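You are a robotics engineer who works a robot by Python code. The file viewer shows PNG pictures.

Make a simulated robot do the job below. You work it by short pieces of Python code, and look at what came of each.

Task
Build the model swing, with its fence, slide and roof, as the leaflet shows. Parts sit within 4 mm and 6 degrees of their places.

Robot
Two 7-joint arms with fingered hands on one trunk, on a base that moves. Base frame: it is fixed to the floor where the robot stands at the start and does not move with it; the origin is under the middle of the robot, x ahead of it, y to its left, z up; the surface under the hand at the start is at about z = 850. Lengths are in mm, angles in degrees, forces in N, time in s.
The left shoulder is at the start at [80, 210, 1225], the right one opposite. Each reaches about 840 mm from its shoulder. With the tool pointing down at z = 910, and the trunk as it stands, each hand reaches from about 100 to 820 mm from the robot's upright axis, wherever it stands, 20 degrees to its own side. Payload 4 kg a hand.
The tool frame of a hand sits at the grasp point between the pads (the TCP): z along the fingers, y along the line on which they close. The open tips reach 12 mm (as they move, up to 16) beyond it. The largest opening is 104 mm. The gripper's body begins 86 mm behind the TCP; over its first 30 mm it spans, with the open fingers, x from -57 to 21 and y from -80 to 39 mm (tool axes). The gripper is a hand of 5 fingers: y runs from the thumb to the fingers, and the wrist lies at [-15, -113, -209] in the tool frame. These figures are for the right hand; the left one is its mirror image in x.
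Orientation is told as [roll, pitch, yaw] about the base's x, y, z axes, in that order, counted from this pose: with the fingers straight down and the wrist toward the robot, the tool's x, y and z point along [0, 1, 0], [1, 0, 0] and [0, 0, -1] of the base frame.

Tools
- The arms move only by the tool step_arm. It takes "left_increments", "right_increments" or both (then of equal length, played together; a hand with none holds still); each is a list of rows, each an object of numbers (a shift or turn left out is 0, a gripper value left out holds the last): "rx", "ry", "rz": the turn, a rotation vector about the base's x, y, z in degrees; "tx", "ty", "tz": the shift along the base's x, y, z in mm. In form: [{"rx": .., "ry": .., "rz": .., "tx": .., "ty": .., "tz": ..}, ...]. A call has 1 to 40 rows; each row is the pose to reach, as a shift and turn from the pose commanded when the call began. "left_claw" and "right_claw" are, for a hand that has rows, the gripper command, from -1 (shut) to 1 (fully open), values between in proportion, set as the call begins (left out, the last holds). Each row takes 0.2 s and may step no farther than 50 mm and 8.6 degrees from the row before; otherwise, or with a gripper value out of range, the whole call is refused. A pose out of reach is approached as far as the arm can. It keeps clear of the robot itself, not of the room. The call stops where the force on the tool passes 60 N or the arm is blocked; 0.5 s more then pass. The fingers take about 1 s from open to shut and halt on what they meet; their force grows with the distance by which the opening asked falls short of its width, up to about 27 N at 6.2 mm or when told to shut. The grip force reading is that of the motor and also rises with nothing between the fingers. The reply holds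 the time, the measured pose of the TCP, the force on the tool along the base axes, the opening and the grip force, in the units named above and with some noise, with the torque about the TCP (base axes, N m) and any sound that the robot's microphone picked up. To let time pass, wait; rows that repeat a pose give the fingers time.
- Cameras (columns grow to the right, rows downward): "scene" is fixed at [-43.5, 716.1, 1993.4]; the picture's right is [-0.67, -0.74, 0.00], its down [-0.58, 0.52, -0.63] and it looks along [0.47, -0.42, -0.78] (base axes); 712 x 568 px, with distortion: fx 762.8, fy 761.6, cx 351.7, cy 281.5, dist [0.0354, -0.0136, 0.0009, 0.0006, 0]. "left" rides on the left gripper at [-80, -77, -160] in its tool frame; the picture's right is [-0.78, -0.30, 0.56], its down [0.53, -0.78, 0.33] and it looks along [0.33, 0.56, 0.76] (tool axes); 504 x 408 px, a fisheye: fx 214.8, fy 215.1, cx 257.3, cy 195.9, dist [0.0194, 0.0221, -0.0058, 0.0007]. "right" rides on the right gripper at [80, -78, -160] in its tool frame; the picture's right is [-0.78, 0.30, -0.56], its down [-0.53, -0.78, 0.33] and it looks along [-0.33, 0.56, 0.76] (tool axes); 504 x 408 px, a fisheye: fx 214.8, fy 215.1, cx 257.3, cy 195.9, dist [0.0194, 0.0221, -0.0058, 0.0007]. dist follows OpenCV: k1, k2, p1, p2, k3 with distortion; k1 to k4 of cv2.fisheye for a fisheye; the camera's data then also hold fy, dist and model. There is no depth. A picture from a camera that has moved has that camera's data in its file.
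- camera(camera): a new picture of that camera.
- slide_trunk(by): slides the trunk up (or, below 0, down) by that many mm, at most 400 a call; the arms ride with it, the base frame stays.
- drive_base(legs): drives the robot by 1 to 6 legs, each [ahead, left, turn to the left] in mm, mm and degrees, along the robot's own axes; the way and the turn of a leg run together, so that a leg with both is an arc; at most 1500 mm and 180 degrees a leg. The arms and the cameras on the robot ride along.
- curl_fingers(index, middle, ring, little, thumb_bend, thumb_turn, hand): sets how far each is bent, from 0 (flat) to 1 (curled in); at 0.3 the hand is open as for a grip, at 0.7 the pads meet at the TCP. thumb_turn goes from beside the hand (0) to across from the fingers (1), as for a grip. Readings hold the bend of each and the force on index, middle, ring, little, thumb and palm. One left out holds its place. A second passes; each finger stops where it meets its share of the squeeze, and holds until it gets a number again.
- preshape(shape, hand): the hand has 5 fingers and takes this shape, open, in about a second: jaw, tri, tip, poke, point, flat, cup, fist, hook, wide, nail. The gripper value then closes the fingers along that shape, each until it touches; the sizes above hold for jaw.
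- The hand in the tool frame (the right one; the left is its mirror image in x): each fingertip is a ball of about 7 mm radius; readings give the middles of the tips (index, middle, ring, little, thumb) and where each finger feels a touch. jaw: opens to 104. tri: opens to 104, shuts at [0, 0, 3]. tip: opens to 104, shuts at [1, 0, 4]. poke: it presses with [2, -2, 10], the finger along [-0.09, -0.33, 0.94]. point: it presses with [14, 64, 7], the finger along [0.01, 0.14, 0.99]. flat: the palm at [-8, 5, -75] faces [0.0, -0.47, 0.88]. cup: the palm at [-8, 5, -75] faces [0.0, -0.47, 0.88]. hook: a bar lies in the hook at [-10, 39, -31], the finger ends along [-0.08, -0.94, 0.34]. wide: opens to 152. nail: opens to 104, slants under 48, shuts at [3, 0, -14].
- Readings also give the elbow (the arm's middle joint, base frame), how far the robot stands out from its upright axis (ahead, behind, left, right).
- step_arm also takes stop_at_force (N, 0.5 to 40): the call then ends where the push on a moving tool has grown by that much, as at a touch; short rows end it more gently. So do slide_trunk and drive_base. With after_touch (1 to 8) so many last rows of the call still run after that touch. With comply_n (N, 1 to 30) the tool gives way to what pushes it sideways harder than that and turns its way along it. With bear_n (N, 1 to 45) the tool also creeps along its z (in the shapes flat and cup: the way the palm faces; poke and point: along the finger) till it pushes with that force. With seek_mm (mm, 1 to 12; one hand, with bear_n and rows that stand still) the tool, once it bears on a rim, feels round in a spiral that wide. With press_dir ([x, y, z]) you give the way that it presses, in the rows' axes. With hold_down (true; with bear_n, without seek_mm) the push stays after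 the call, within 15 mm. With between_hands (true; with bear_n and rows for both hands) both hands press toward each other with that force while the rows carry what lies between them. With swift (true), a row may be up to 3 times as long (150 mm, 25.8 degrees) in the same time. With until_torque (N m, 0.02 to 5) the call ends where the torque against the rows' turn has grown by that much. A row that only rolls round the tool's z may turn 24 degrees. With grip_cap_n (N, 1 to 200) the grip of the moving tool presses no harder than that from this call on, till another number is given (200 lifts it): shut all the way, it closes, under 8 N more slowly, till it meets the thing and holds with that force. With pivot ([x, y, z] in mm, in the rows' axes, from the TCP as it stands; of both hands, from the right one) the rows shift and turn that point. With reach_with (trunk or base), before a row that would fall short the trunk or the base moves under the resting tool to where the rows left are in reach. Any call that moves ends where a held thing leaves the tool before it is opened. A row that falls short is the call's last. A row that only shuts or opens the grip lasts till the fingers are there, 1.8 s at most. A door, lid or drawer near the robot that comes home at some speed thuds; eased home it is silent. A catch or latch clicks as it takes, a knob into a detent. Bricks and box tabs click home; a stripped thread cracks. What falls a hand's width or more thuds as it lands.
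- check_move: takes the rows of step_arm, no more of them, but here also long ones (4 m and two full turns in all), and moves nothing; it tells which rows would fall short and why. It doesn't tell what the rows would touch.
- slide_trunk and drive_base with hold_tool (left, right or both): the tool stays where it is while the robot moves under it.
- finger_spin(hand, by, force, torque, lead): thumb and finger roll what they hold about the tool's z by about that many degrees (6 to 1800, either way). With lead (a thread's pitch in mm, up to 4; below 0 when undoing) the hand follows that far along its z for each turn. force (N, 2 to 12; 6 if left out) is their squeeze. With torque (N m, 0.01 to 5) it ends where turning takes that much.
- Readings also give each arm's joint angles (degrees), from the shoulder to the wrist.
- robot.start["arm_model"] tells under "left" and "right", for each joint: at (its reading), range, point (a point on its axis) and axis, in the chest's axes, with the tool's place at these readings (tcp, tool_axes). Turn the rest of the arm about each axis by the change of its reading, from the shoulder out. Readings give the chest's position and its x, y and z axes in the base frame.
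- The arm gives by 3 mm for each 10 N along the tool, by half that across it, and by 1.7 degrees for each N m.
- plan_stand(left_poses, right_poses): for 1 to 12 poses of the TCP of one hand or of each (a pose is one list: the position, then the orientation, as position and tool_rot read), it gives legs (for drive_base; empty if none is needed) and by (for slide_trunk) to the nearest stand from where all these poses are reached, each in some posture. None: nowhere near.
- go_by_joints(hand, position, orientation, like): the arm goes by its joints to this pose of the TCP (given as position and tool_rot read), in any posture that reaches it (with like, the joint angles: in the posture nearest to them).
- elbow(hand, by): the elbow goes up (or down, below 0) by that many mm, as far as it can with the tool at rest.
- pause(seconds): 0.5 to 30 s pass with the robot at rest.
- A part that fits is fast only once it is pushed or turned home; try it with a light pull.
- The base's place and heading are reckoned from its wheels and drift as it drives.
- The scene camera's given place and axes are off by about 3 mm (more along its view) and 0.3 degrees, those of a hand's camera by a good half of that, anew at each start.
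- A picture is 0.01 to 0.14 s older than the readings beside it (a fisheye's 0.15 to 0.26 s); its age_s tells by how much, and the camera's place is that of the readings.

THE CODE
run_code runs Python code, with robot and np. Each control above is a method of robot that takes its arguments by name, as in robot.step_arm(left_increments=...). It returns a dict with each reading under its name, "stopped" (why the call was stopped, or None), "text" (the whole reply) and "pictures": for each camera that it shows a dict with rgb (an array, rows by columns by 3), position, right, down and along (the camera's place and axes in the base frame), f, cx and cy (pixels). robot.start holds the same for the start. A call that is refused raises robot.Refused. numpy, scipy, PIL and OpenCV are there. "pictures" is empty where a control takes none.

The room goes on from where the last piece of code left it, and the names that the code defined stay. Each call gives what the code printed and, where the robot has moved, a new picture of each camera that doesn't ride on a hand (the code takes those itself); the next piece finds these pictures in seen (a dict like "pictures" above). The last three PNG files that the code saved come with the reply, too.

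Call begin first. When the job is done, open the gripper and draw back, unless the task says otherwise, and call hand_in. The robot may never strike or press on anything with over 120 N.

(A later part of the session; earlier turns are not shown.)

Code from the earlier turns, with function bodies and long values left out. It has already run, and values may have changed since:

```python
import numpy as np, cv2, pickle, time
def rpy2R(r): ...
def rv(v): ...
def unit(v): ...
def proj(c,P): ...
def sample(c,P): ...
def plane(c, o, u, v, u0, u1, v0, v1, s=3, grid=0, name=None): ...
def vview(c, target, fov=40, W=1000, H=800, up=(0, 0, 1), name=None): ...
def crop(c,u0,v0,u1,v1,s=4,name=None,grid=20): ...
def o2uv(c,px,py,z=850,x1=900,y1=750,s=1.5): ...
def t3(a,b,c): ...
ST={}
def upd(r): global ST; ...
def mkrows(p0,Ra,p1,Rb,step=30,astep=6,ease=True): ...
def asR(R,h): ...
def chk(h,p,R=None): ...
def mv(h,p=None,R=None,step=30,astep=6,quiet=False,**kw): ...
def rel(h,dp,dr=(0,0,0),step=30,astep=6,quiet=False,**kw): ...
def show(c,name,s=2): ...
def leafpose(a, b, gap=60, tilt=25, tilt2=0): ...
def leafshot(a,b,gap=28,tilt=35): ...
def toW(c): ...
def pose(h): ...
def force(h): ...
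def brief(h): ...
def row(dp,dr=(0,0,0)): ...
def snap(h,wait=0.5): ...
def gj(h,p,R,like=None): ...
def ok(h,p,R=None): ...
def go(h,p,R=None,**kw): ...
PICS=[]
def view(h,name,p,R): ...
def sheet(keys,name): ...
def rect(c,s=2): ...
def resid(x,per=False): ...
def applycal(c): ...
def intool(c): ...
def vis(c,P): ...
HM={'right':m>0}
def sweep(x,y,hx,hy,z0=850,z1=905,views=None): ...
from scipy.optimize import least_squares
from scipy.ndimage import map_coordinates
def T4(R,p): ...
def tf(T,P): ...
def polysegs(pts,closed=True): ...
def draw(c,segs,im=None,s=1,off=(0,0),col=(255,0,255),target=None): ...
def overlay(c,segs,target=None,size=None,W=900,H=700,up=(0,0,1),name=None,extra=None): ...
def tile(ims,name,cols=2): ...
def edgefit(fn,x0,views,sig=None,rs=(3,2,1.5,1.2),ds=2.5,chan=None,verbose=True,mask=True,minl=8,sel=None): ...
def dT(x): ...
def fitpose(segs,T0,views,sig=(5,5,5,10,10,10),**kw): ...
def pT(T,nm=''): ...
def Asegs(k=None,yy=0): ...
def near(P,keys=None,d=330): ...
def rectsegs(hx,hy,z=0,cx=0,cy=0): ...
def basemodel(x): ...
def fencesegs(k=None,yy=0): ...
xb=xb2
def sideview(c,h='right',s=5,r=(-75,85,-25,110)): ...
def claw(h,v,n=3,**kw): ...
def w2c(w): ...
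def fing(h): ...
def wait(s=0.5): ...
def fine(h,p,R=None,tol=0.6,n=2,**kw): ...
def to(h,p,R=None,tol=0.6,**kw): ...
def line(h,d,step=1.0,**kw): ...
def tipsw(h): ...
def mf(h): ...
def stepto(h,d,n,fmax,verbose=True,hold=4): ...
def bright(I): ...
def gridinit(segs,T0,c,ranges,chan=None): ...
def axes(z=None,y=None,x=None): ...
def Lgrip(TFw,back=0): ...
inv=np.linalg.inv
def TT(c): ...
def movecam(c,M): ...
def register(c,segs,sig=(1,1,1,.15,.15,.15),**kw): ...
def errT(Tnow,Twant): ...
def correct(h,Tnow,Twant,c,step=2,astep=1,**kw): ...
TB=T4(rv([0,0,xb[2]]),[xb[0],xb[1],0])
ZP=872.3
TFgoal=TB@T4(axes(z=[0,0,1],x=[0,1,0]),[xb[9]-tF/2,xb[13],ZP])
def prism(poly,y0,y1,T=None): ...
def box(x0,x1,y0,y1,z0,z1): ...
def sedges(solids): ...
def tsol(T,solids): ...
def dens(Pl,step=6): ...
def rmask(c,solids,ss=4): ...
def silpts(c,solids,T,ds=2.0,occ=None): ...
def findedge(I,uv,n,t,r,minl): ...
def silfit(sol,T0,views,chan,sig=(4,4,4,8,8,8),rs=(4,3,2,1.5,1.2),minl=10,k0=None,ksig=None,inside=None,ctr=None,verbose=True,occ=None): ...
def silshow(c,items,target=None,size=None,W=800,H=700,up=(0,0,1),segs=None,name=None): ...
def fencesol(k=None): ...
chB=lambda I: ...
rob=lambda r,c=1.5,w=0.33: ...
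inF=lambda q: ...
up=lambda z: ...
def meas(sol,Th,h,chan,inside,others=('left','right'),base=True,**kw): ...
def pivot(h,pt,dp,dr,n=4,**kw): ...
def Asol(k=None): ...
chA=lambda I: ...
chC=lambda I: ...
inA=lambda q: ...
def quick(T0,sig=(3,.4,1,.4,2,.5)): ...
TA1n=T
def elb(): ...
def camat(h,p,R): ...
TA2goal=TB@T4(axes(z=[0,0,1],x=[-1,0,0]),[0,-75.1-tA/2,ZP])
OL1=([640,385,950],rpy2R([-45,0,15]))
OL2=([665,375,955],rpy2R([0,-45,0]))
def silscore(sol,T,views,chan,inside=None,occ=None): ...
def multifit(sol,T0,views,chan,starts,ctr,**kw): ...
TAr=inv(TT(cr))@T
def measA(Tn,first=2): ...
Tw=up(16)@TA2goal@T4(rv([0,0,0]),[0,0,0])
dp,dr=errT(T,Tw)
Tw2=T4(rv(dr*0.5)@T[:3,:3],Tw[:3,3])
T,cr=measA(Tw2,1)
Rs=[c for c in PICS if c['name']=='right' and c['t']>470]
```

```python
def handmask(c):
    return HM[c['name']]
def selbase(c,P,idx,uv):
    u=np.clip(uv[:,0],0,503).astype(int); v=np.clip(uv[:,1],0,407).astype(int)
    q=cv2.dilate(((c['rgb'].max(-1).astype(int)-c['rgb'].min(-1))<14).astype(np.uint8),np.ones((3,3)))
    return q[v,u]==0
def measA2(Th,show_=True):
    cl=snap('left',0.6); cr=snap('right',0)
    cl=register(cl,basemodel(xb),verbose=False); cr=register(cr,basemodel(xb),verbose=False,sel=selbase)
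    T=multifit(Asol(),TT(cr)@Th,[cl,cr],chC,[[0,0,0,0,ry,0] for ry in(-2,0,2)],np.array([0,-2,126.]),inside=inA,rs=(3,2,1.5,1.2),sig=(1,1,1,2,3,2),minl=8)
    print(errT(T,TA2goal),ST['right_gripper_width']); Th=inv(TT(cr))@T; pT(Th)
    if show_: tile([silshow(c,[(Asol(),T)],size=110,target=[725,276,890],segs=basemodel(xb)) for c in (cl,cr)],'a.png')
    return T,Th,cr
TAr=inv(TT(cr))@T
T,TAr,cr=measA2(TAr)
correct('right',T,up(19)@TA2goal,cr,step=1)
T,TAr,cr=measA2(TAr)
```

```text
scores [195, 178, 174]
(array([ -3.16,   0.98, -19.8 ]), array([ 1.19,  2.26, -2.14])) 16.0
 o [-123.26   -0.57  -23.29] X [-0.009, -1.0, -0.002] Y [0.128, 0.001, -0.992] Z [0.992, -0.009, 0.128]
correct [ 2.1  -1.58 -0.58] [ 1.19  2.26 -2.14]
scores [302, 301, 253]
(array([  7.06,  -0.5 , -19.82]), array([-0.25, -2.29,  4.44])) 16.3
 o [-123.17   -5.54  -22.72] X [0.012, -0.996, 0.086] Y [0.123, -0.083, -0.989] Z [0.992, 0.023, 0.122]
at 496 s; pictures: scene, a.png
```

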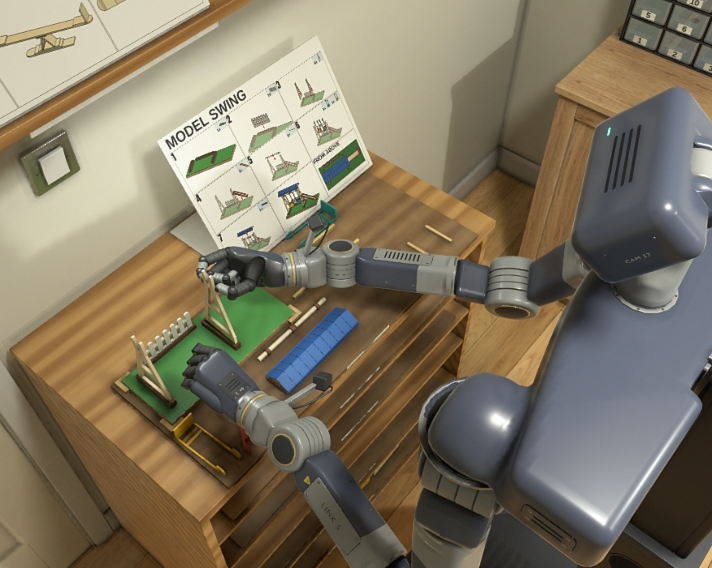

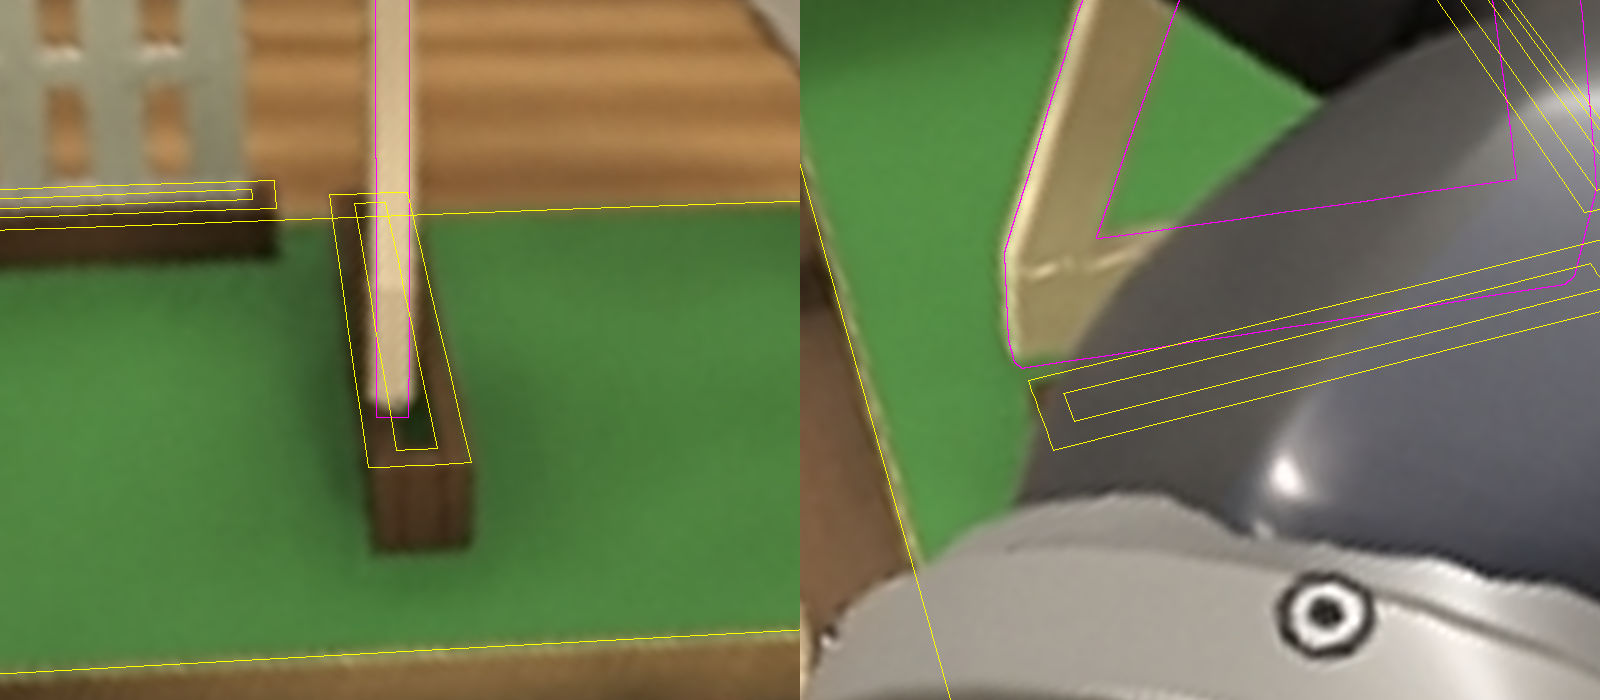

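```python
dp,dr=errT(T,up(19)@TA2goal)
rel('right',[dp[0]*0.6,dp[1],dp[2]],[0,0,dr[2]*0.7],step=1,astep=0.6,quiet=True)
for i in range(2):
    T,TAr,cr=measA2(TAr)
    dp,dr=errT(T,up(18)@TA2goal)
    if i==0: rel('right',dp,step=0.8,quiet=True)
```

```text
scores [210, 212, 214]
(array([  1.68,   1.49, -20.56]), array([ 0.11, -1.69,  0.35])) 16.3
 o [-122.05   -4.76  -24.65] X [0.007, -0.998, 0.062] Y [0.132, -0.06, -0.989] Z [0.991, 0.015, 0.132]
scores [132, 223, 220]
(array([ -3.36,   1.21, -16.75]), array([ 0.66, -0.96, -3.09])) 16.3
 o [-121.85   -2.14  -25.52] X [0.001, -1.0, 0.001] Y [0.141, -0.001, -0.99] Z [0.99, 0.002, 0.141]
at 501 s; pictures: scene, a.png
```

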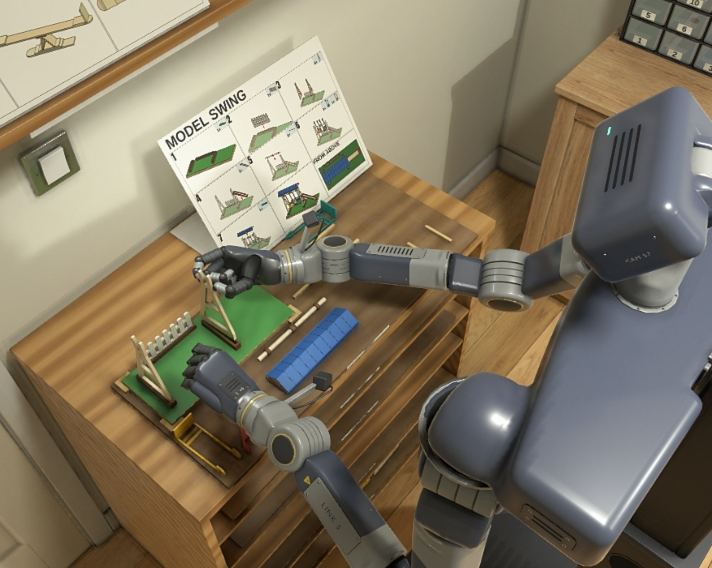

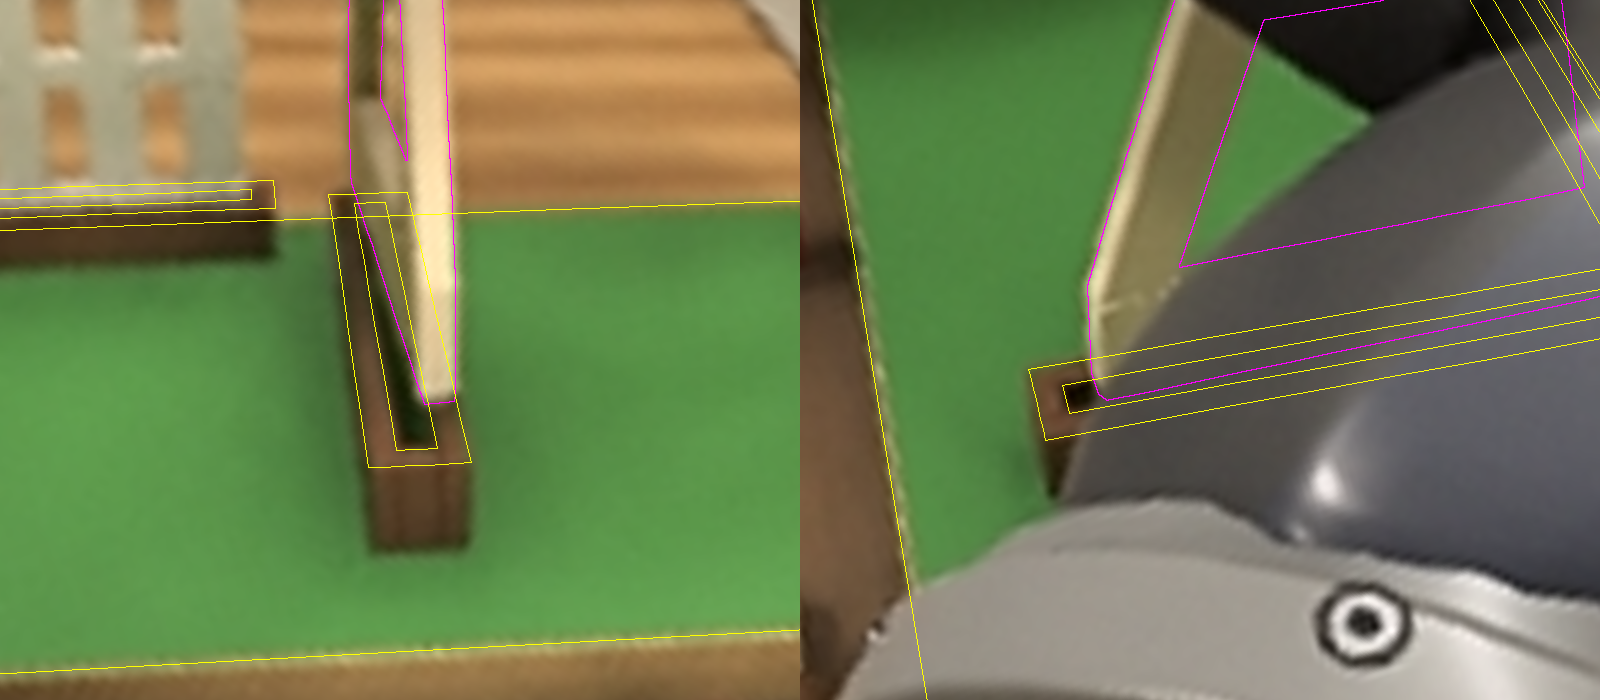

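```python
def state():
    c=intool(snap('right',0.5)); 
    # near leg outer edge position (px) at s=30
    P=tf(TAr,[[37,0,30]])[0]; uv=proj(c,P); t=unit(proj(c,P+TAr[:3,2])-uv); n=np.array([-t[1],t[0]])
    o=np.arange(-12,12,.25); Q=uv+o[:,None]*n; I=c['rgb'].astype(float); g=map_coordinates(I[...,0]-I[...,1],[Q[:,1],Q[:,0]],order=1)
    m=o[g>-15]; return (round(m.min(),1),round(m.max(),1)),ST['right_gripper_width'],ST['right_finger forces'][0],ST['right_bend']
print(state())
rel('right',[0,0,2],quiet=True); print('up',state())
for i in range(4):
    upd(robot.step_arm(right_increments=[row([0,0,0])]*2)); print('still',state())
for i in range(4):
    upd(robot.step_arm(right_increments=[row([0,0,1*(-1)**i])]*2)); print('z',state())
for i in range(2):
    wait(2); print('wait',state())
```

```text
((np.float64(-1.8), np.float64(9.0)), 16.3, 9.0, [0.72, 1.0, 1.0, 1.0, 0.5, 1.0])
up ((np.float64(-1.8), np.float64(9.0)), 16.3, 9.0, [0.72, 1.0, 1.0, 1.0, 0.5, 1.0])
still ((np.float64(-1.8), np.float64(9.0)), 16.3, 9.0, [0.72, 1.0, 1.0, 1.0, 0.5, 1.0])
still ((np.float64(-1.8), np.float64(9.0)), 16.3, 9.0, [0.72, 1.0, 1.0, 1.0, 0.5, 1.0])
still ((np.float64(-1.5), np.float64(9.0)), 16.3, 9.0, [0.72, 1.0, 1.0, 1.0, 0.5, 1.0])
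still ((np.float64(-1.8), np.float64(9.0)), 16.3, 8.9, [0.72, 1.0, 1.0, 1.0, 0.5, 1.0])
z ((np.float64(-1.8), np.float64(9.0)), 16.3, 9.0, [0.72, 1.0, 1.0, 1.0, 0.5, 1.0])
z ((np.float64(-1.5), np.float64(9.0)), 16.3, 8.9, [0.72, 1.0, 1.0, 1.0, 0.5, 1.0])
z ((np.float64(-1.0), np.float64(9.8)), 15.6, 8.4, [0.72, 1.0, 1.0, 1.0, 0.5, 1.0])
z ((np.float64(-0.8), np.float64(9.8)), 15.6, 8.4, [0.72, 1.0, 1.0, 1.0, 0.5, 1.0])
wait ((np.float64(-2.8), np.float64(8.0)), 15.7, 7.5, [0.73, 1.0, 1.0, 1.0, 0.5, 1.0])
wait ((np.float64(-2.8), np.float64(7.8)), 15.7, 7.6, [0.73, 1.0, 1.0, 1.0, 0.5, 1.0])
at 515 s; pictures: scene
```

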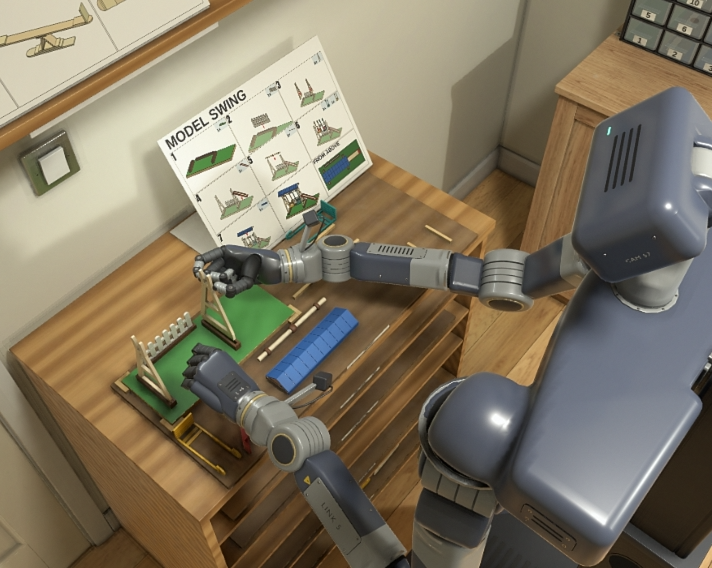

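```python
def measA3(Th):
    cl=snap('left',0.5); cr=snap('right',0)
    cl=register(cl,basemodel(xb),verbose=False); cr=register(cr,basemodel(xb),verbose=False,sel=selbase)
    T=multifit(Asol(),TT(cr)@Th,[cl,cr],chC,[[0,0,0,0,ry,rz] for ry in(-1.5,1.5) for rz in(-3,0,3)],np.array([0,-2,126.]),inside=inA,rs=(3,2,1.5,1.2),sig=(1,1,1,2,3,3),minl=8)
    cn=tf(inv(TA2goal)@T,[[40,-2,0],[-40,-2,0]])-np.array([[40,-2,0],[-40,-2,0]])
    print('corners',cn.round(1).tolist(),errT(T,TA2goal)[1],ST['right_gripper_width'])
    return T,inv(TT(cr))@T,cr,cl,cn
done=False
for it in range(6):
    T,TAr,cr,cl,cn=measA3(TAr)
    if np.abs(cn[:,1]).max()<0.9 and np.abs(cn[:,0]).max()<1.1 and cn[:,2].min()<18:
        done=True; break
    dp,dr=errT(T,up(16.5)@TA2goal)
    dr2=dr*np.array([0.7*(abs(dr[0])>1),0.6*(abs(dr[1])>1.5),1.0*(abs(dr[2])>0.4)])
    correct('right',T,T4(rv(dr2)@T[:3,:3],T[:3,3]+dp),cr,step=2,astep=1.5)
tile([silshow(c,[(Asol(),T)],size=110,target=[725,276,890],segs=basemodel(xb)) for c in (cl,cr)],'a.png')
if done:
    d=cn[:,2].mean()-7.5
    line('right',[0,0,-d],1.0,stop_at_force=2.0)
    cl=snap('left',0.5); cr=snap('right',0); print(mf('right'))
    tile([silshow(c,[(Asol(),up(7.5)@TA2goal)],size=130,target=[725,276,900]) for c in (cl,cr)],'b.png')
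```

```text
scores [255, 216, 219, 212, 216, 217]
corners [[-2.6, 1.3, 19.7], [-2.4, 7.7, 18.9]] [ 2.02 -0.61  4.56] 15.7
correct [-3.24  1.66 -2.6 ] [1.42 0.   4.56]
scores [241, 161, 162, 254, 164, 167]
corners [[-2.1, -3.0, 15.7], [-2.0, 0.9, 15.3]] [ 1.2  -0.35  2.81] 15.7
correct [-2.36 -2.82  1.08] [ 0.84 -0.    2.81]
scores [106, 122, 146, 97, 110, 152]
corners [[1.3, 6.6, 18.3], [2.2, -4.9, 16.1]] [ 0.48 -1.58 -8.23] 15.4
correct [ 0.38  0.55 -0.68] [-0.   -0.95 -8.23]
scores [78, 76, 191, 68, 85, 65]
corners [[2.4, 3.8, 17.4], [2.5, 0.6, 15.9]] [ 0.95 -1.02 -2.29] 16.8
correct [ 2.73  2.11 -0.19] [ 0.    0.   -2.29]
scores [254, 196, 199, 250, 195, 191]
corners [[-0.4, 1.1, 15.9], [-0.2, 6.6, 14.8]] [ 2.44 -0.85  3.96] 16.8
correct [-0.98  0.32  1.45] [1.71 0.   3.96]
scores [190, 244, 193, 275, 266, 192]
corners [[-7.1, 0.0, 14.1], [-6.8, 5.3, 18.2]] [1.94 2.93 3.85] 16.8
correct [-3.69 -0.6   0.63] [1.35 1.76 3.85]
at 525 s; pictures: scene, a.png
```

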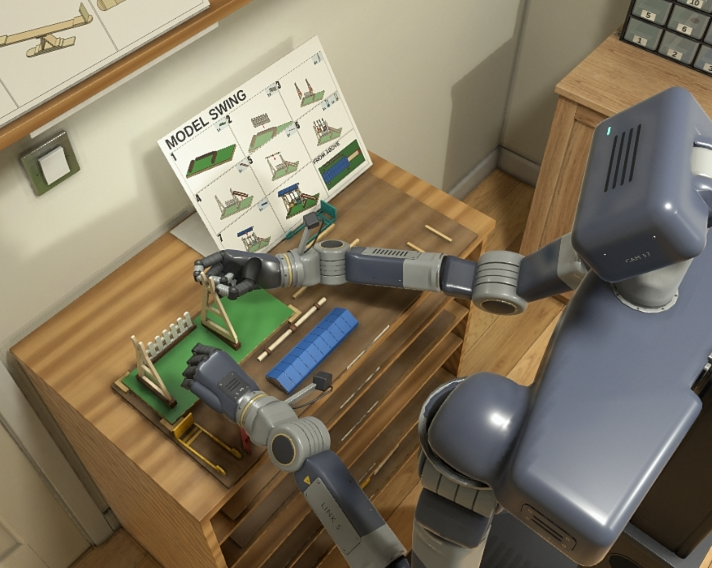

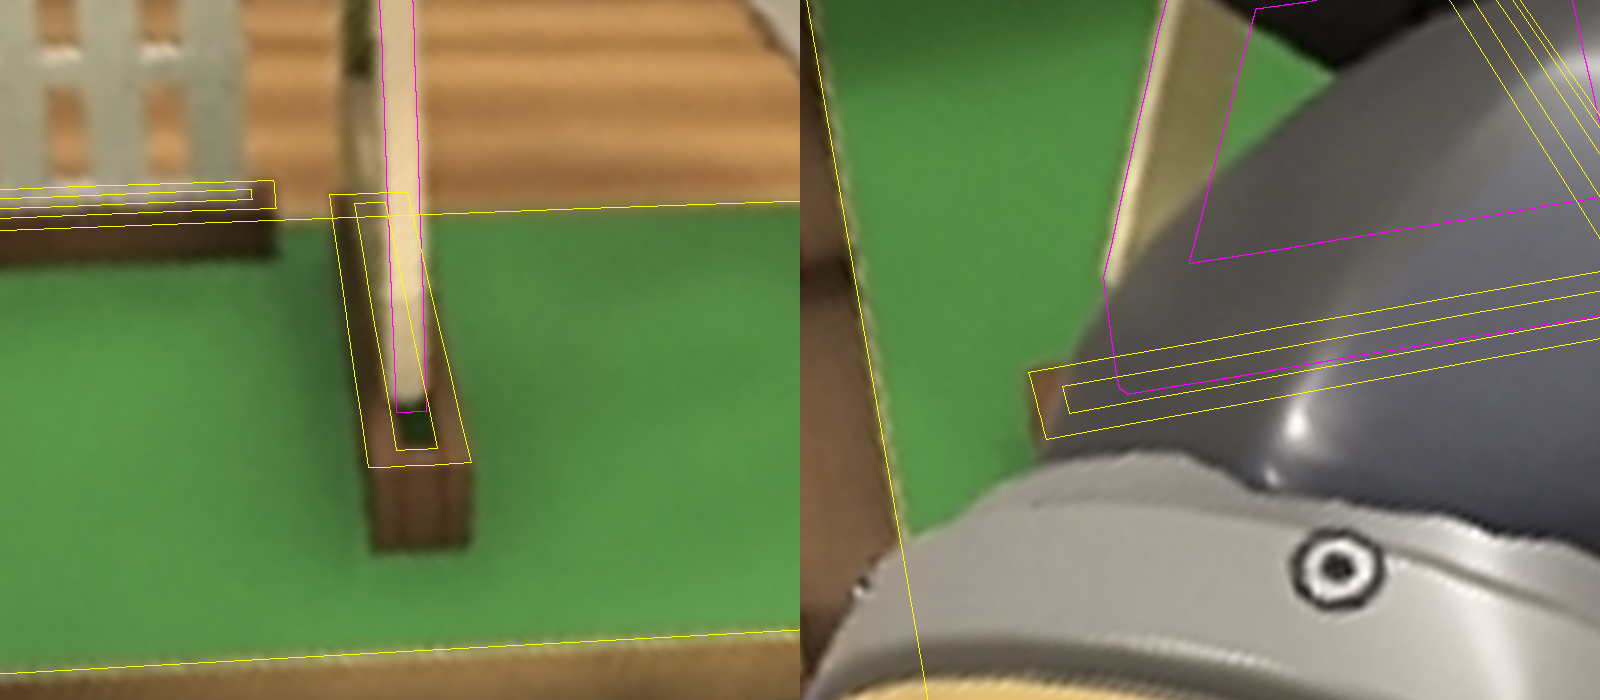

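```python
rel('right',[0,0,4],step=1,quiet=True); brief('right')
OL3=([660,385,950],rpy2R([-15,-30,-5]))
c=camat('left',*OL3); print(c['position'],proj(c,[[705,276,885],[785,276,885],[745,276,1030]]).tolist())
go('left',*OL3,step=20,quiet=True)
cl=register(snap('left',0.7),basemodel(xb)); cr=register(snap('right',0),basemodel(xb),sel=selbase)
T0=TT(cr)@T4(np.array([[0,-1,0.03],[0.125,-0.03,-1],[1,0,0.125]]).T,[-123,-2,-23.5]); u,s_,vt=np.linalg.svd(T0[:3,:3]); T0[:3,:3]=u@vt; TArn=inv(TT(cr))@T0
T=multifit(Asol(),T0,[cl,cr],chC,[[0,0,0,0,ry,rz] for ry in(-2.5,0,2.5) for rz in(-2,2)],np.array([0,-2,126.]),inside=inA,rs=(3,2,1.5,1.2),sig=(1,1,1,2,3,3),minl=8)
TAr=inv(TT(cr))@T; pT(TAr); print(errT(T,TA2goal))
tile([silshow(c,[(Asol(),T)],size=200,segs=basemodel(xb)) for c in (cl,cr)],'a.png')
```

```text
right t 526.5 p [ 747.3  284.  1020. ] rot [102.7   0.9   8.6] F [-0.4  0.1  0.5] w 16.9 g 7.1 stop None
[ 500.79  362.43 1062.96] [[351.78060227628293, 209.03442235242335], [325.089462494352, 185.92467735582645], [300.6961439576138, 97.87913729079125]]
fit [-0.15 -0.13  0.61  0.01 -0.03 -0.  ] n [449] med px [0.34]
fit [ 0.6   0.81  0.37  0.06 -0.03 -0.03] n [144] med px [0.12]
scores [140, 131, 178, 159, 124, 134]
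 o [-121.7    -1.96  -31.95] X [-0.0, -0.999, 0.045] Y [0.202, -0.044, -0.978] Z [0.979, 0.009, 0.202]
(array([  4.02,  -4.64, -21.05]), array([-0.96, -1.55, -5.5 ]))
at 529 s; pictures: scene, a.png
```

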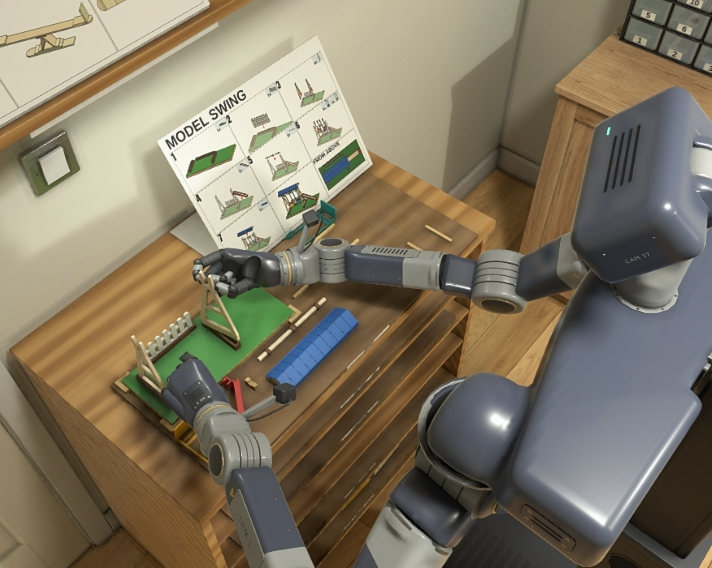

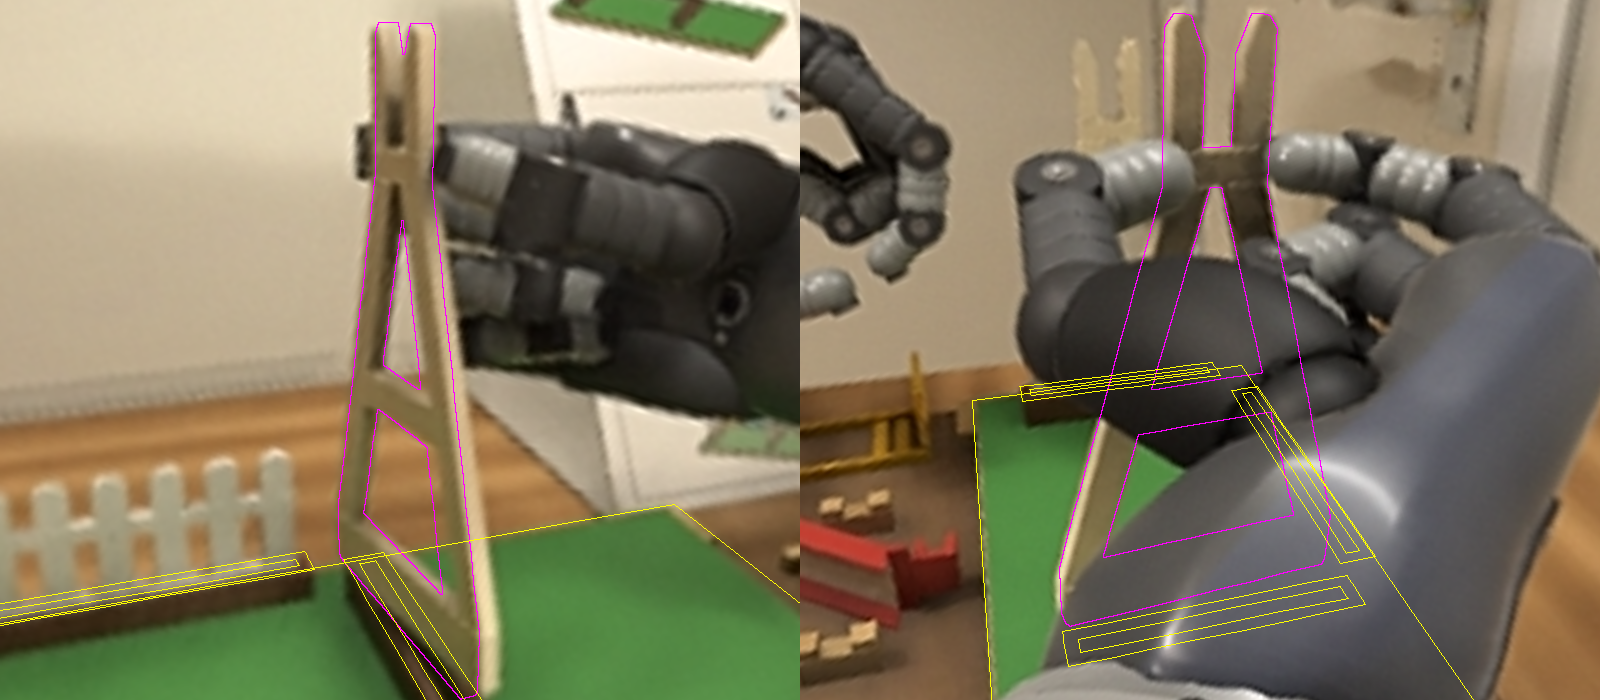

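```python
lib10=r'''
def rmaskID(c,solids,ss=4):
    H,W=c['rgb'].shape[:2]; m=np.zeros((H*ss,W*ss),np.uint8); F=[]; ns=[]
    for A,B in solids:
        n=len(A); ctr=(A.mean(0)+B.mean(0))/2
        for j,Fc in enumerate([A,B]+[np.array([A[i],A[(i+1)%n],B[(i+1)%n],B[i]]) for i in range(n)]):
            fc=Fc.mean(0); nn=sum(np.cross(Fc[i]-fc,Fc[(i+1)%len(Fc)]-fc) for i in range(len(Fc)))
            if np.linalg.norm(nn)<1e-9: continue
            nn=unit(nn); nn*=np.sign(nn@(fc-ctr))
            if nn@(c['position']-fc)<=0: continue
            k=[i for i,q in enumerate(ns) if q@nn>0.8]
            if not k: ns.append(nn); k=[len(ns)-1]
            F.append((j<2,-np.linalg.norm(fc-c['position']),k[0]+1,Fc))
    F.sort(key=lambda f:(f[0],f[1]))
    for _,_,k,Fc in F:
        uv=(proj(c,dens(Fc))+.5)*ss-.5; cv2.fillPoly(m,[np.round(uv*16).astype(np.int32)],int(k),shift=4)
    return m
def silpts(c,solids,T,ds=2.0,occ=None):
    S=sedges(solids); P=[];D=[];I=[]
    for k,(a,b) in enumerate(S):
        L=np.linalg.norm(b-a)
        if L<0.5: continue
        n=max(1,int(round(L/ds)))
        for t in (np.arange(n)+.5)/n: P.append(a+t*(b-a)); D.append((b-a)/L); I.append((k,t))
    P=np.array(P); D=np.array(D); I=np.array(I); m=(rmaskID if INNER else rmask)(c,tsol(T,solids))
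    uv=proj(c,tf(T,P)); t=proj(c,tf(T,P+.2*D))-uv; tl=np.linalg.norm(t,axis=1); t/=tl[:,None]+1e-9; n=np.stack([-t[:,1],t[:,0]],1)
    def at(q,m=m):
        q=np.round((q+.5)*4-.5).astype(int); return m[np.clip(q[:,1],0,m.shape[0]-1),np.clip(q[:,0],0,m.shape[1]-1)]
    a=at(uv+.45*n); b=at(uv-.45*n); keep=(a!=b)&(tl>0.03); n=np.where((b==0)[:,None],-n,n)
    keep&=(at(uv+1.5*n)==at(uv+.45*n))&(at(uv-(1.5 if INNER else 1.0)*n)==at(uv-.45*n))
    if c['name']!='scene': keep&=(uv[:,0]>4)&(uv[:,0]<499)&(uv[:,1]>4)&(uv[:,1]<403)&(np.hypot(uv[:,0]-257,uv[:,1]-196)<245)
    if occ is not None: keep&=at(uv,rmask(c,occ))==0
    return P[keep],uv[keep],n[keep],t[keep],I[keep]
INNER=True
'''
open('lib10.py','w').write(lib10); exec(lib10)
chC2=lambda I: np.stack([I[...,0]-I[...,1],(I[...,0]+I[...,1])/2-I[...,2],I.mean(-1)*0.6],-1)*1.5
inA=lambda q:(q[...,0]>70)&(q[...,0]>q[...,1]-6)&(q[...,0]-q[...,2]>18)
T=multifit(Asol(),T,[cl,cr],chC2,[[0,0,0,rx,ry,rz] for rx in(0,1.2,2.4) for ry in(-1,1) for rz in(0,2.5)],np.array([0,-2,126.]),inside=inA,rs=(2,1.5,1.2,1.0),sig=(1,1,1,2,3,3),minl=8)
TAr=inv(TT(cr))@T; pT(TAr); print(errT(T,TA2goal))
tile([silshow(c,[(Asol(),T)],size=230,segs=basemodel(xb)) for c in (cl,cr)],'a.png')
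```

```text
scores [466, 468, 466, 467, 465, 468, 465, 449, 328, 469, 468, 449]
 o [-121.68   -3.61  -33.72] X [0.026, -1.0, -0.009] Y [0.216, 0.014, -0.976] Z [0.976, 0.023, 0.216]
(array([  5.4 ,  -2.68, -20.71]), array([-0.1 , -2.28, -8.87]))
at 529 s; pictures: a.png
```

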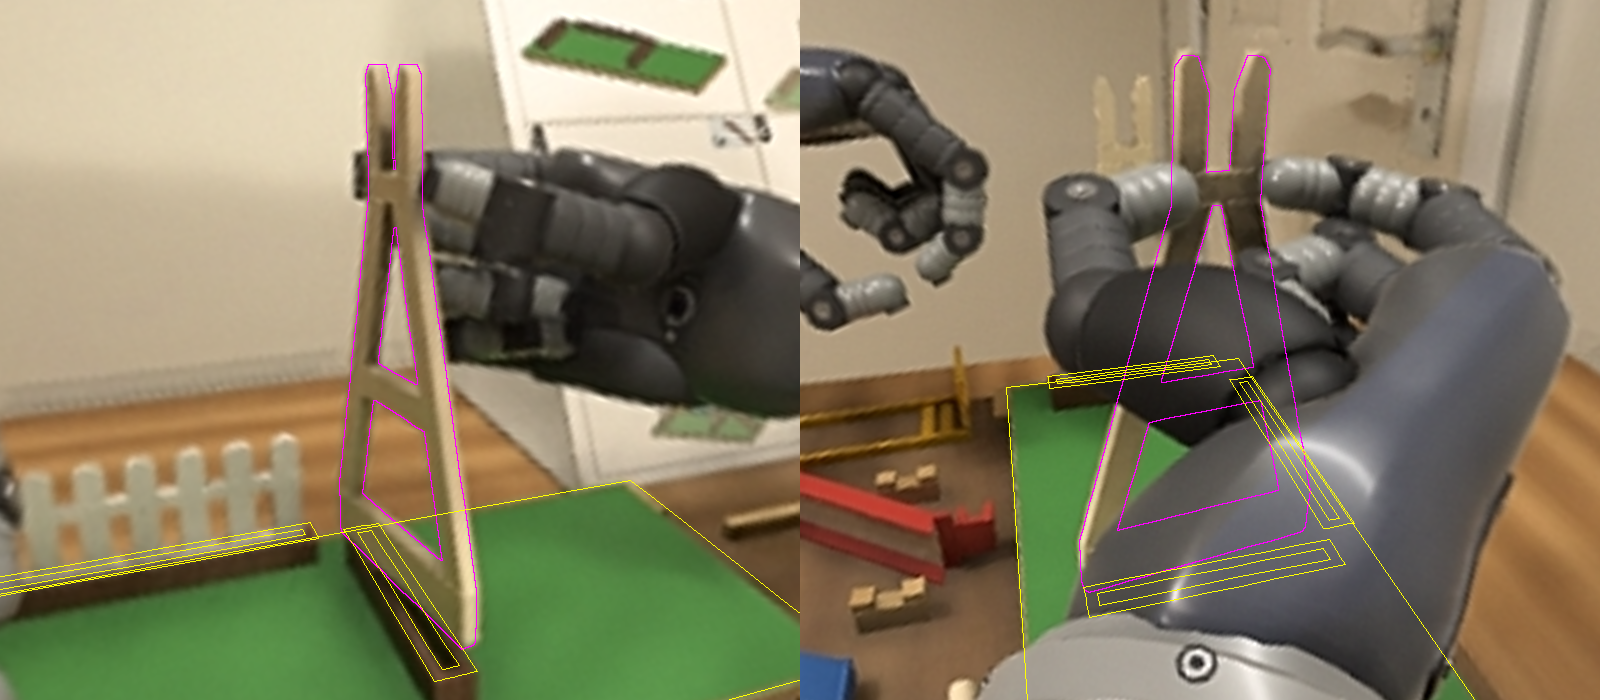

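```python
lib11=r'''
def zbox(x0,x1,y0,y1,z0,z1):
    A=np.array([(x0,y0,z1),(x1,y0,z1),(x1,y1,z1),(x0,y1,z1)],float); B=A.copy(); B[:,2]=z0; return (A,B)
def slotsol(cx,cy,hx,hy,w,z1):
    return [zbox(cx-hx-w,cx+hx+w,cy-hy-w,cy-hy,ZP,z1),zbox(cx-hx-w,cx+hx+w,cy+hy,cy+hy+w,ZP,z1),zbox(cx-hx-w,cx-hx,cy-hy,cy+hy,ZP,z1),zbox(cx+hx,cx+hx+w,cy-hy,cy+hy,ZP,z1)]
def basesol(): return slotsol(0,75.1,40.3,2.55,4.0,885.4)+slotsol(0,-75.1,40.3,2.55,4.0,885.4)+slotsol(52.4,0,2.15,55.3,4.0,882.4)
def reg2(c,occ=None,verbose=False,sig=(.7,.7,.7,.08,.08,.08),rs=(2.0,1.5,1.2,1.0)):
    p=c['position']; sol=tsol(TB,basesol()); I=c['rgb'].astype(float); sig=np.array(sig)
    M=lambda x: T4(np.eye(3),p)@dT(x)@T4(np.eye(3),-p)
    PS=basemodel(xb)[-4:]; Pp=np.concatenate([np.linspace(a,b,int(np.linalg.norm(b-a)/4))[2:-2] for a,b in PS]); Dp=np.concatenate([np.tile(unit(b-a),(int(np.linalg.norm(b-a)/4)-4,1)) for a,b in PS])
    G=(I[...,1]-I[...,0]); x=np.zeros(6); gray=cv2.dilate(((I.max(-1)-I.min(-1))<0.18*I.max(-1)).astype(np.uint8),np.ones((5,5)))
    def ng(uv): return gray[np.clip(np.round(uv[:,1]).astype(int),0,I.shape[0]-1),np.clip(np.round(uv[:,0]).astype(int),0,I.shape[1]-1)]==0
    for r in rs:
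        P,uv,n,t,_=silpts(c,sol,M(x),occ=occ); off,good,gm=findedge(np.log(I+25)*90,uv,n,t,r,8); good&=ng(uv)
        uv2=proj(c,tf(M(x),Pp)); t2=proj(c,tf(M(x),Pp+.2*Dp))-uv2; t2/=np.linalg.norm(t2,axis=1,keepdims=True); n2=np.stack([-t2[:,1],t2[:,0]],1)
        ctr=proj(c,tf(M(x),Pp+.02*(PS.reshape(-1,3).mean(0)-Pp)))-uv2; n2*=-np.sign((n2*ctr).sum(1))[:,None]
        off2,good2,gm2=findedge(G,uv2,n2,t2,r,8); good2&=ng(uv2)&(np.hypot(uv2[:,0]-257,uv2[:,1]-196)<245)&(uv2[:,1]>4)&(uv2[:,1]<403)&(uv2[:,0]<499)
        PP=np.r_[P[good],Pp[good2]]; q=np.r_[(uv+off[:,None]*n)[good],(uv2+off2[:,None]*n2)[good2]]; nn=np.r_[n[good],n2[good2]]
        f=lambda x: ((proj(c,tf(M(x),PP))-q)*nn).sum(1)
        x=least_squares(lambda x: np.r_[rob(f(x)/.3),x/sig],x).x
    if verbose: print('reg',x,good.sum(),good2.sum(),np.median(np.abs(f(x))))
    return movecam(c,inv(M(x)))
'''
open('lib11.py','w').write(lib11); exec(lib11)
occ0=tsol(TFgoal,fencesol())+tsol(TA1n,Asol()); 
def above(sols,z): return [(np.c_[A[:,:2],np.maximum(A[:,2],z)],np.c_[B[:,:2],np.maximum(B[:,2],z)]) for A,B in sols]
occ0=above(occ0,884)
occR=tsol(TB,[box(-44.3,44.3,-81.7,-68.5,872,885.4)])
def measA4(Th,cl=None,cr=None,occ=None):
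    if cl is None: cl=snap('left',0.5); cr=snap('right',0)
    o=occ0+above(tsol(TT(cr)@Th,Asol()),885)
    cl=reg2(cl,o,True); cr=reg2(cr,o,True)
    T=multifit(Asol(),TT(cr)@Th,[cl,cr],chC2,[[0,0,0,rx,ry,0] for rx in(-.8,.8) for ry in(-2,0,2)],np.array([0,-2,126.]),inside=inA,rs=(2,1.5,1.2,1.0),sig=(1,1,1,2,3,3),minl=8,occ=occ)
    cn=tf(inv(TA2goal)@T,[[40,-2,0],[-40,-2,0]])-np.array([[40,-2,0],[-40,-2,0]])
    print('corners',cn.round(1).tolist(),errT(T,TA2goal),ST['right_gripper_width']); pT(inv(TT(cr))@T)
    tile([silshow(c,[(Asol(),T),(basesol(),TB)],size=120,target=[735,276,895]) for c in (cl,cr)],'a.png')
    return T,inv(TT(cr))@T,cr,cl,cn
T,TAr,cr,cl,cn=measA4(TAr,PICS[cl['id']],PICS[cr['id']])
correct('right',T,up(17)@TA2goal,cr,step=2,astep=2.5)
T,TAr,cr,cl,cn=measA4(TAr)
```

```text
reg [ 0.32 -0.34  0.3   0.   -0.02 -0.03] 264 86 0.14406207715847008
reg [ 0.89  0.65 -0.02  0.07 -0.02 -0.08] 74 64 0.23153574121764017
scores [470, 468, 447, 469, 470, 447]
corners [[5.6, 3.2, 22.6], [6.6, -9.2, 19.4]] (array([  5.79,  -3.  , -20.98]), array([-0.11, -2.28, -8.93])) 16.8
 o [-121.78   -3.58  -33.55] X [0.026, -1.0, -0.009] Y [0.215, 0.015, -0.976] Z [0.976, 0.023, 0.216]
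correct [ 1.78 -3.18 -3.89] [-0.11 -2.28 -8.93]
reg [ 0.33 -0.25  0.33  0.   -0.03 -0.02] 291 90 0.149038698499712
reg [ 0.62  0.66  0.03  0.09 -0.   -0.07] 44 61 0.2567241576241096
scores [389, 388, 385, 268, 390, 387]
corners [[-4.4, -0.4, 16.1], [-4.3, 1.8, 19.3]] (array([ -4.33,   0.62, -17.73]), array([0.49, 2.32, 1.61])) 16.2
 o [-121.31    1.44  -34.27] X [-0.023, -1.0, 0.004] Y [0.224, -0.009, -0.975] Z [0.974, -0.022, 0.224]
at 530 s; pictures: scene, a.png
```

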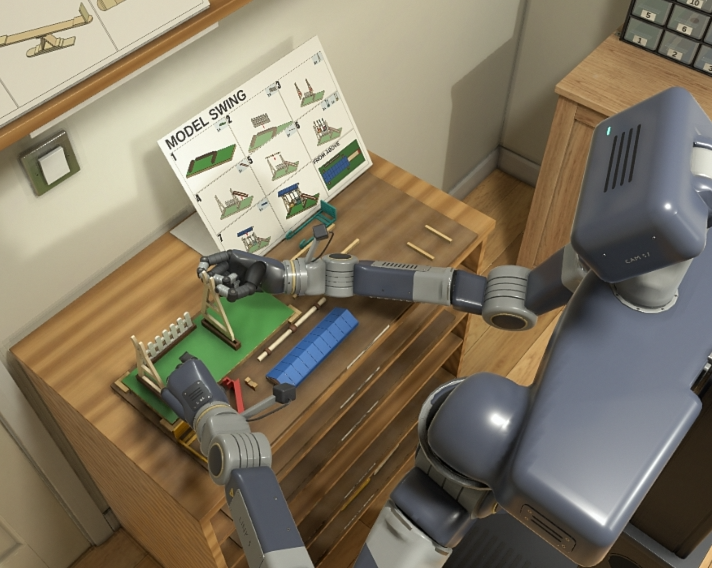

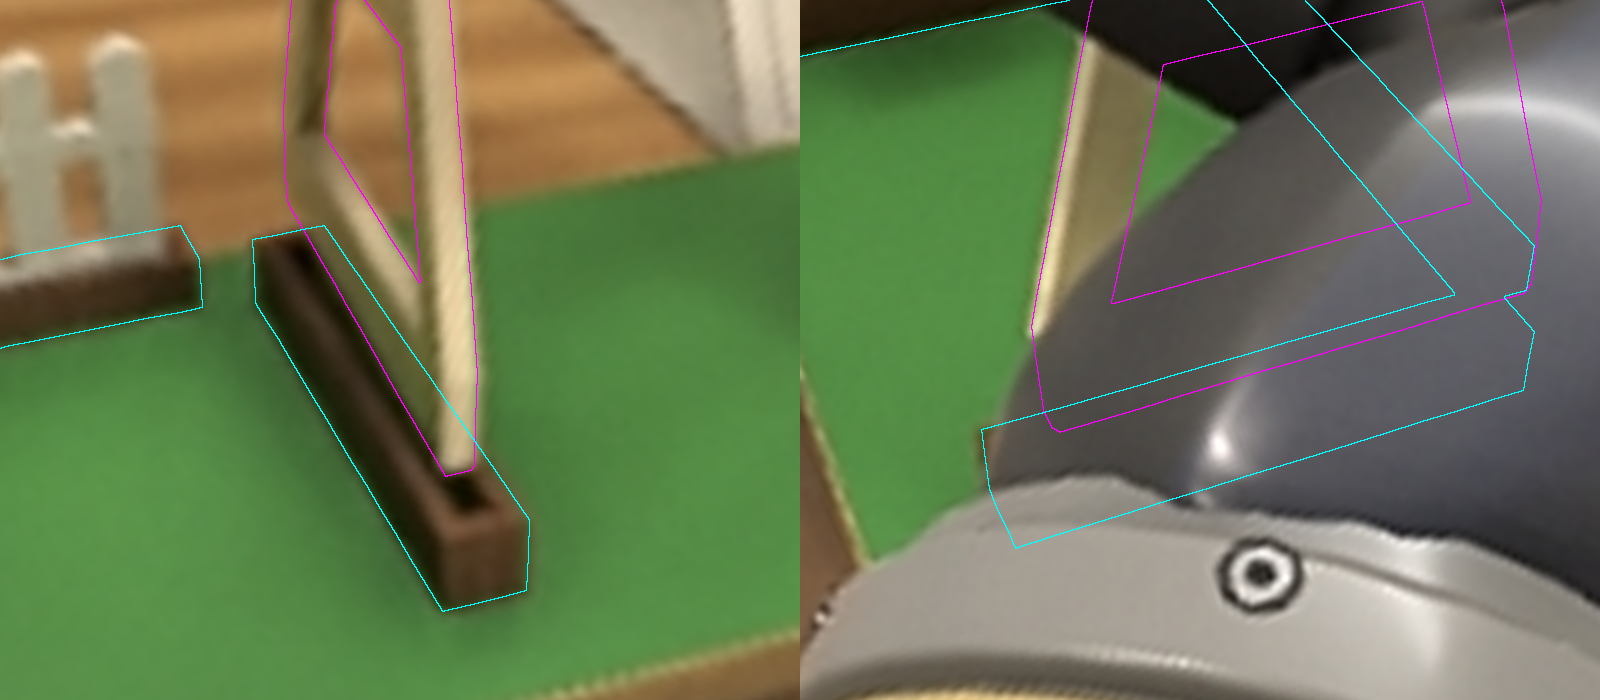

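```python
nc=tf(T,[40,-2,0]); p0=cr['TP']; M=rv([0,0,1.5]); dp0=nc+M@(p0-nc)-p0+[0,-0.3,0]
way=[(dp0*0.5+[-1,0,-0.5],0.75),(dp0+[-2,0,-1.5],1.5),(dp0+[-2.5,0,-3.2],1.5),(dp0+[-3,0,-4.8],1.5),(dp0+[-4.3,0,-5.3],1.5),(dp0+[-4.6,0,-6.5],1.5),(dp0+[-4.6,0,-8],1.5),(dp0+[-4.6,0,-9],1.5)]
r=upd(robot.step_arm(right_increments=[row(d,[0,0,a]) for d,a in way],stop_at_force=2.5)); brief('right')
T,TAr,cr,cl,cn=measA4(TAr,occ=occR); print(mf('right'))
```

```text
right t 532.3 p [ 742.6  281.8 1006.3] rot [102.4  -1.    0.8] F [-0.9 -0.3  0.6] w 15.9 g 7.3 stop None
reg [ 0.46 -0.24  0.23  0.01 -0.02 -0.03] 240 90 0.17813158264598405
reg [ 0.62  0.27  0.48  0.04 -0.03 -0.04] 30 47 0.16346827237350536
scores [382, 381, 303, 379, 385, 371]
corners [[0.8, -0.9, 7.3], [0.8, -0.2, 10.7]] (array([ 0.82, -0.55, -9.03]), array([0.14, 2.47, 0.54])) 15.9
 o [-119.96    1.48  -34.66] X [-0.029, -1.0, 0.007] Y [0.218, -0.013, -0.976] Z [0.975, -0.027, 0.219]
[ 0.35 -0.03 -0.29]
at 533 s; pictures: scene, a.png
```

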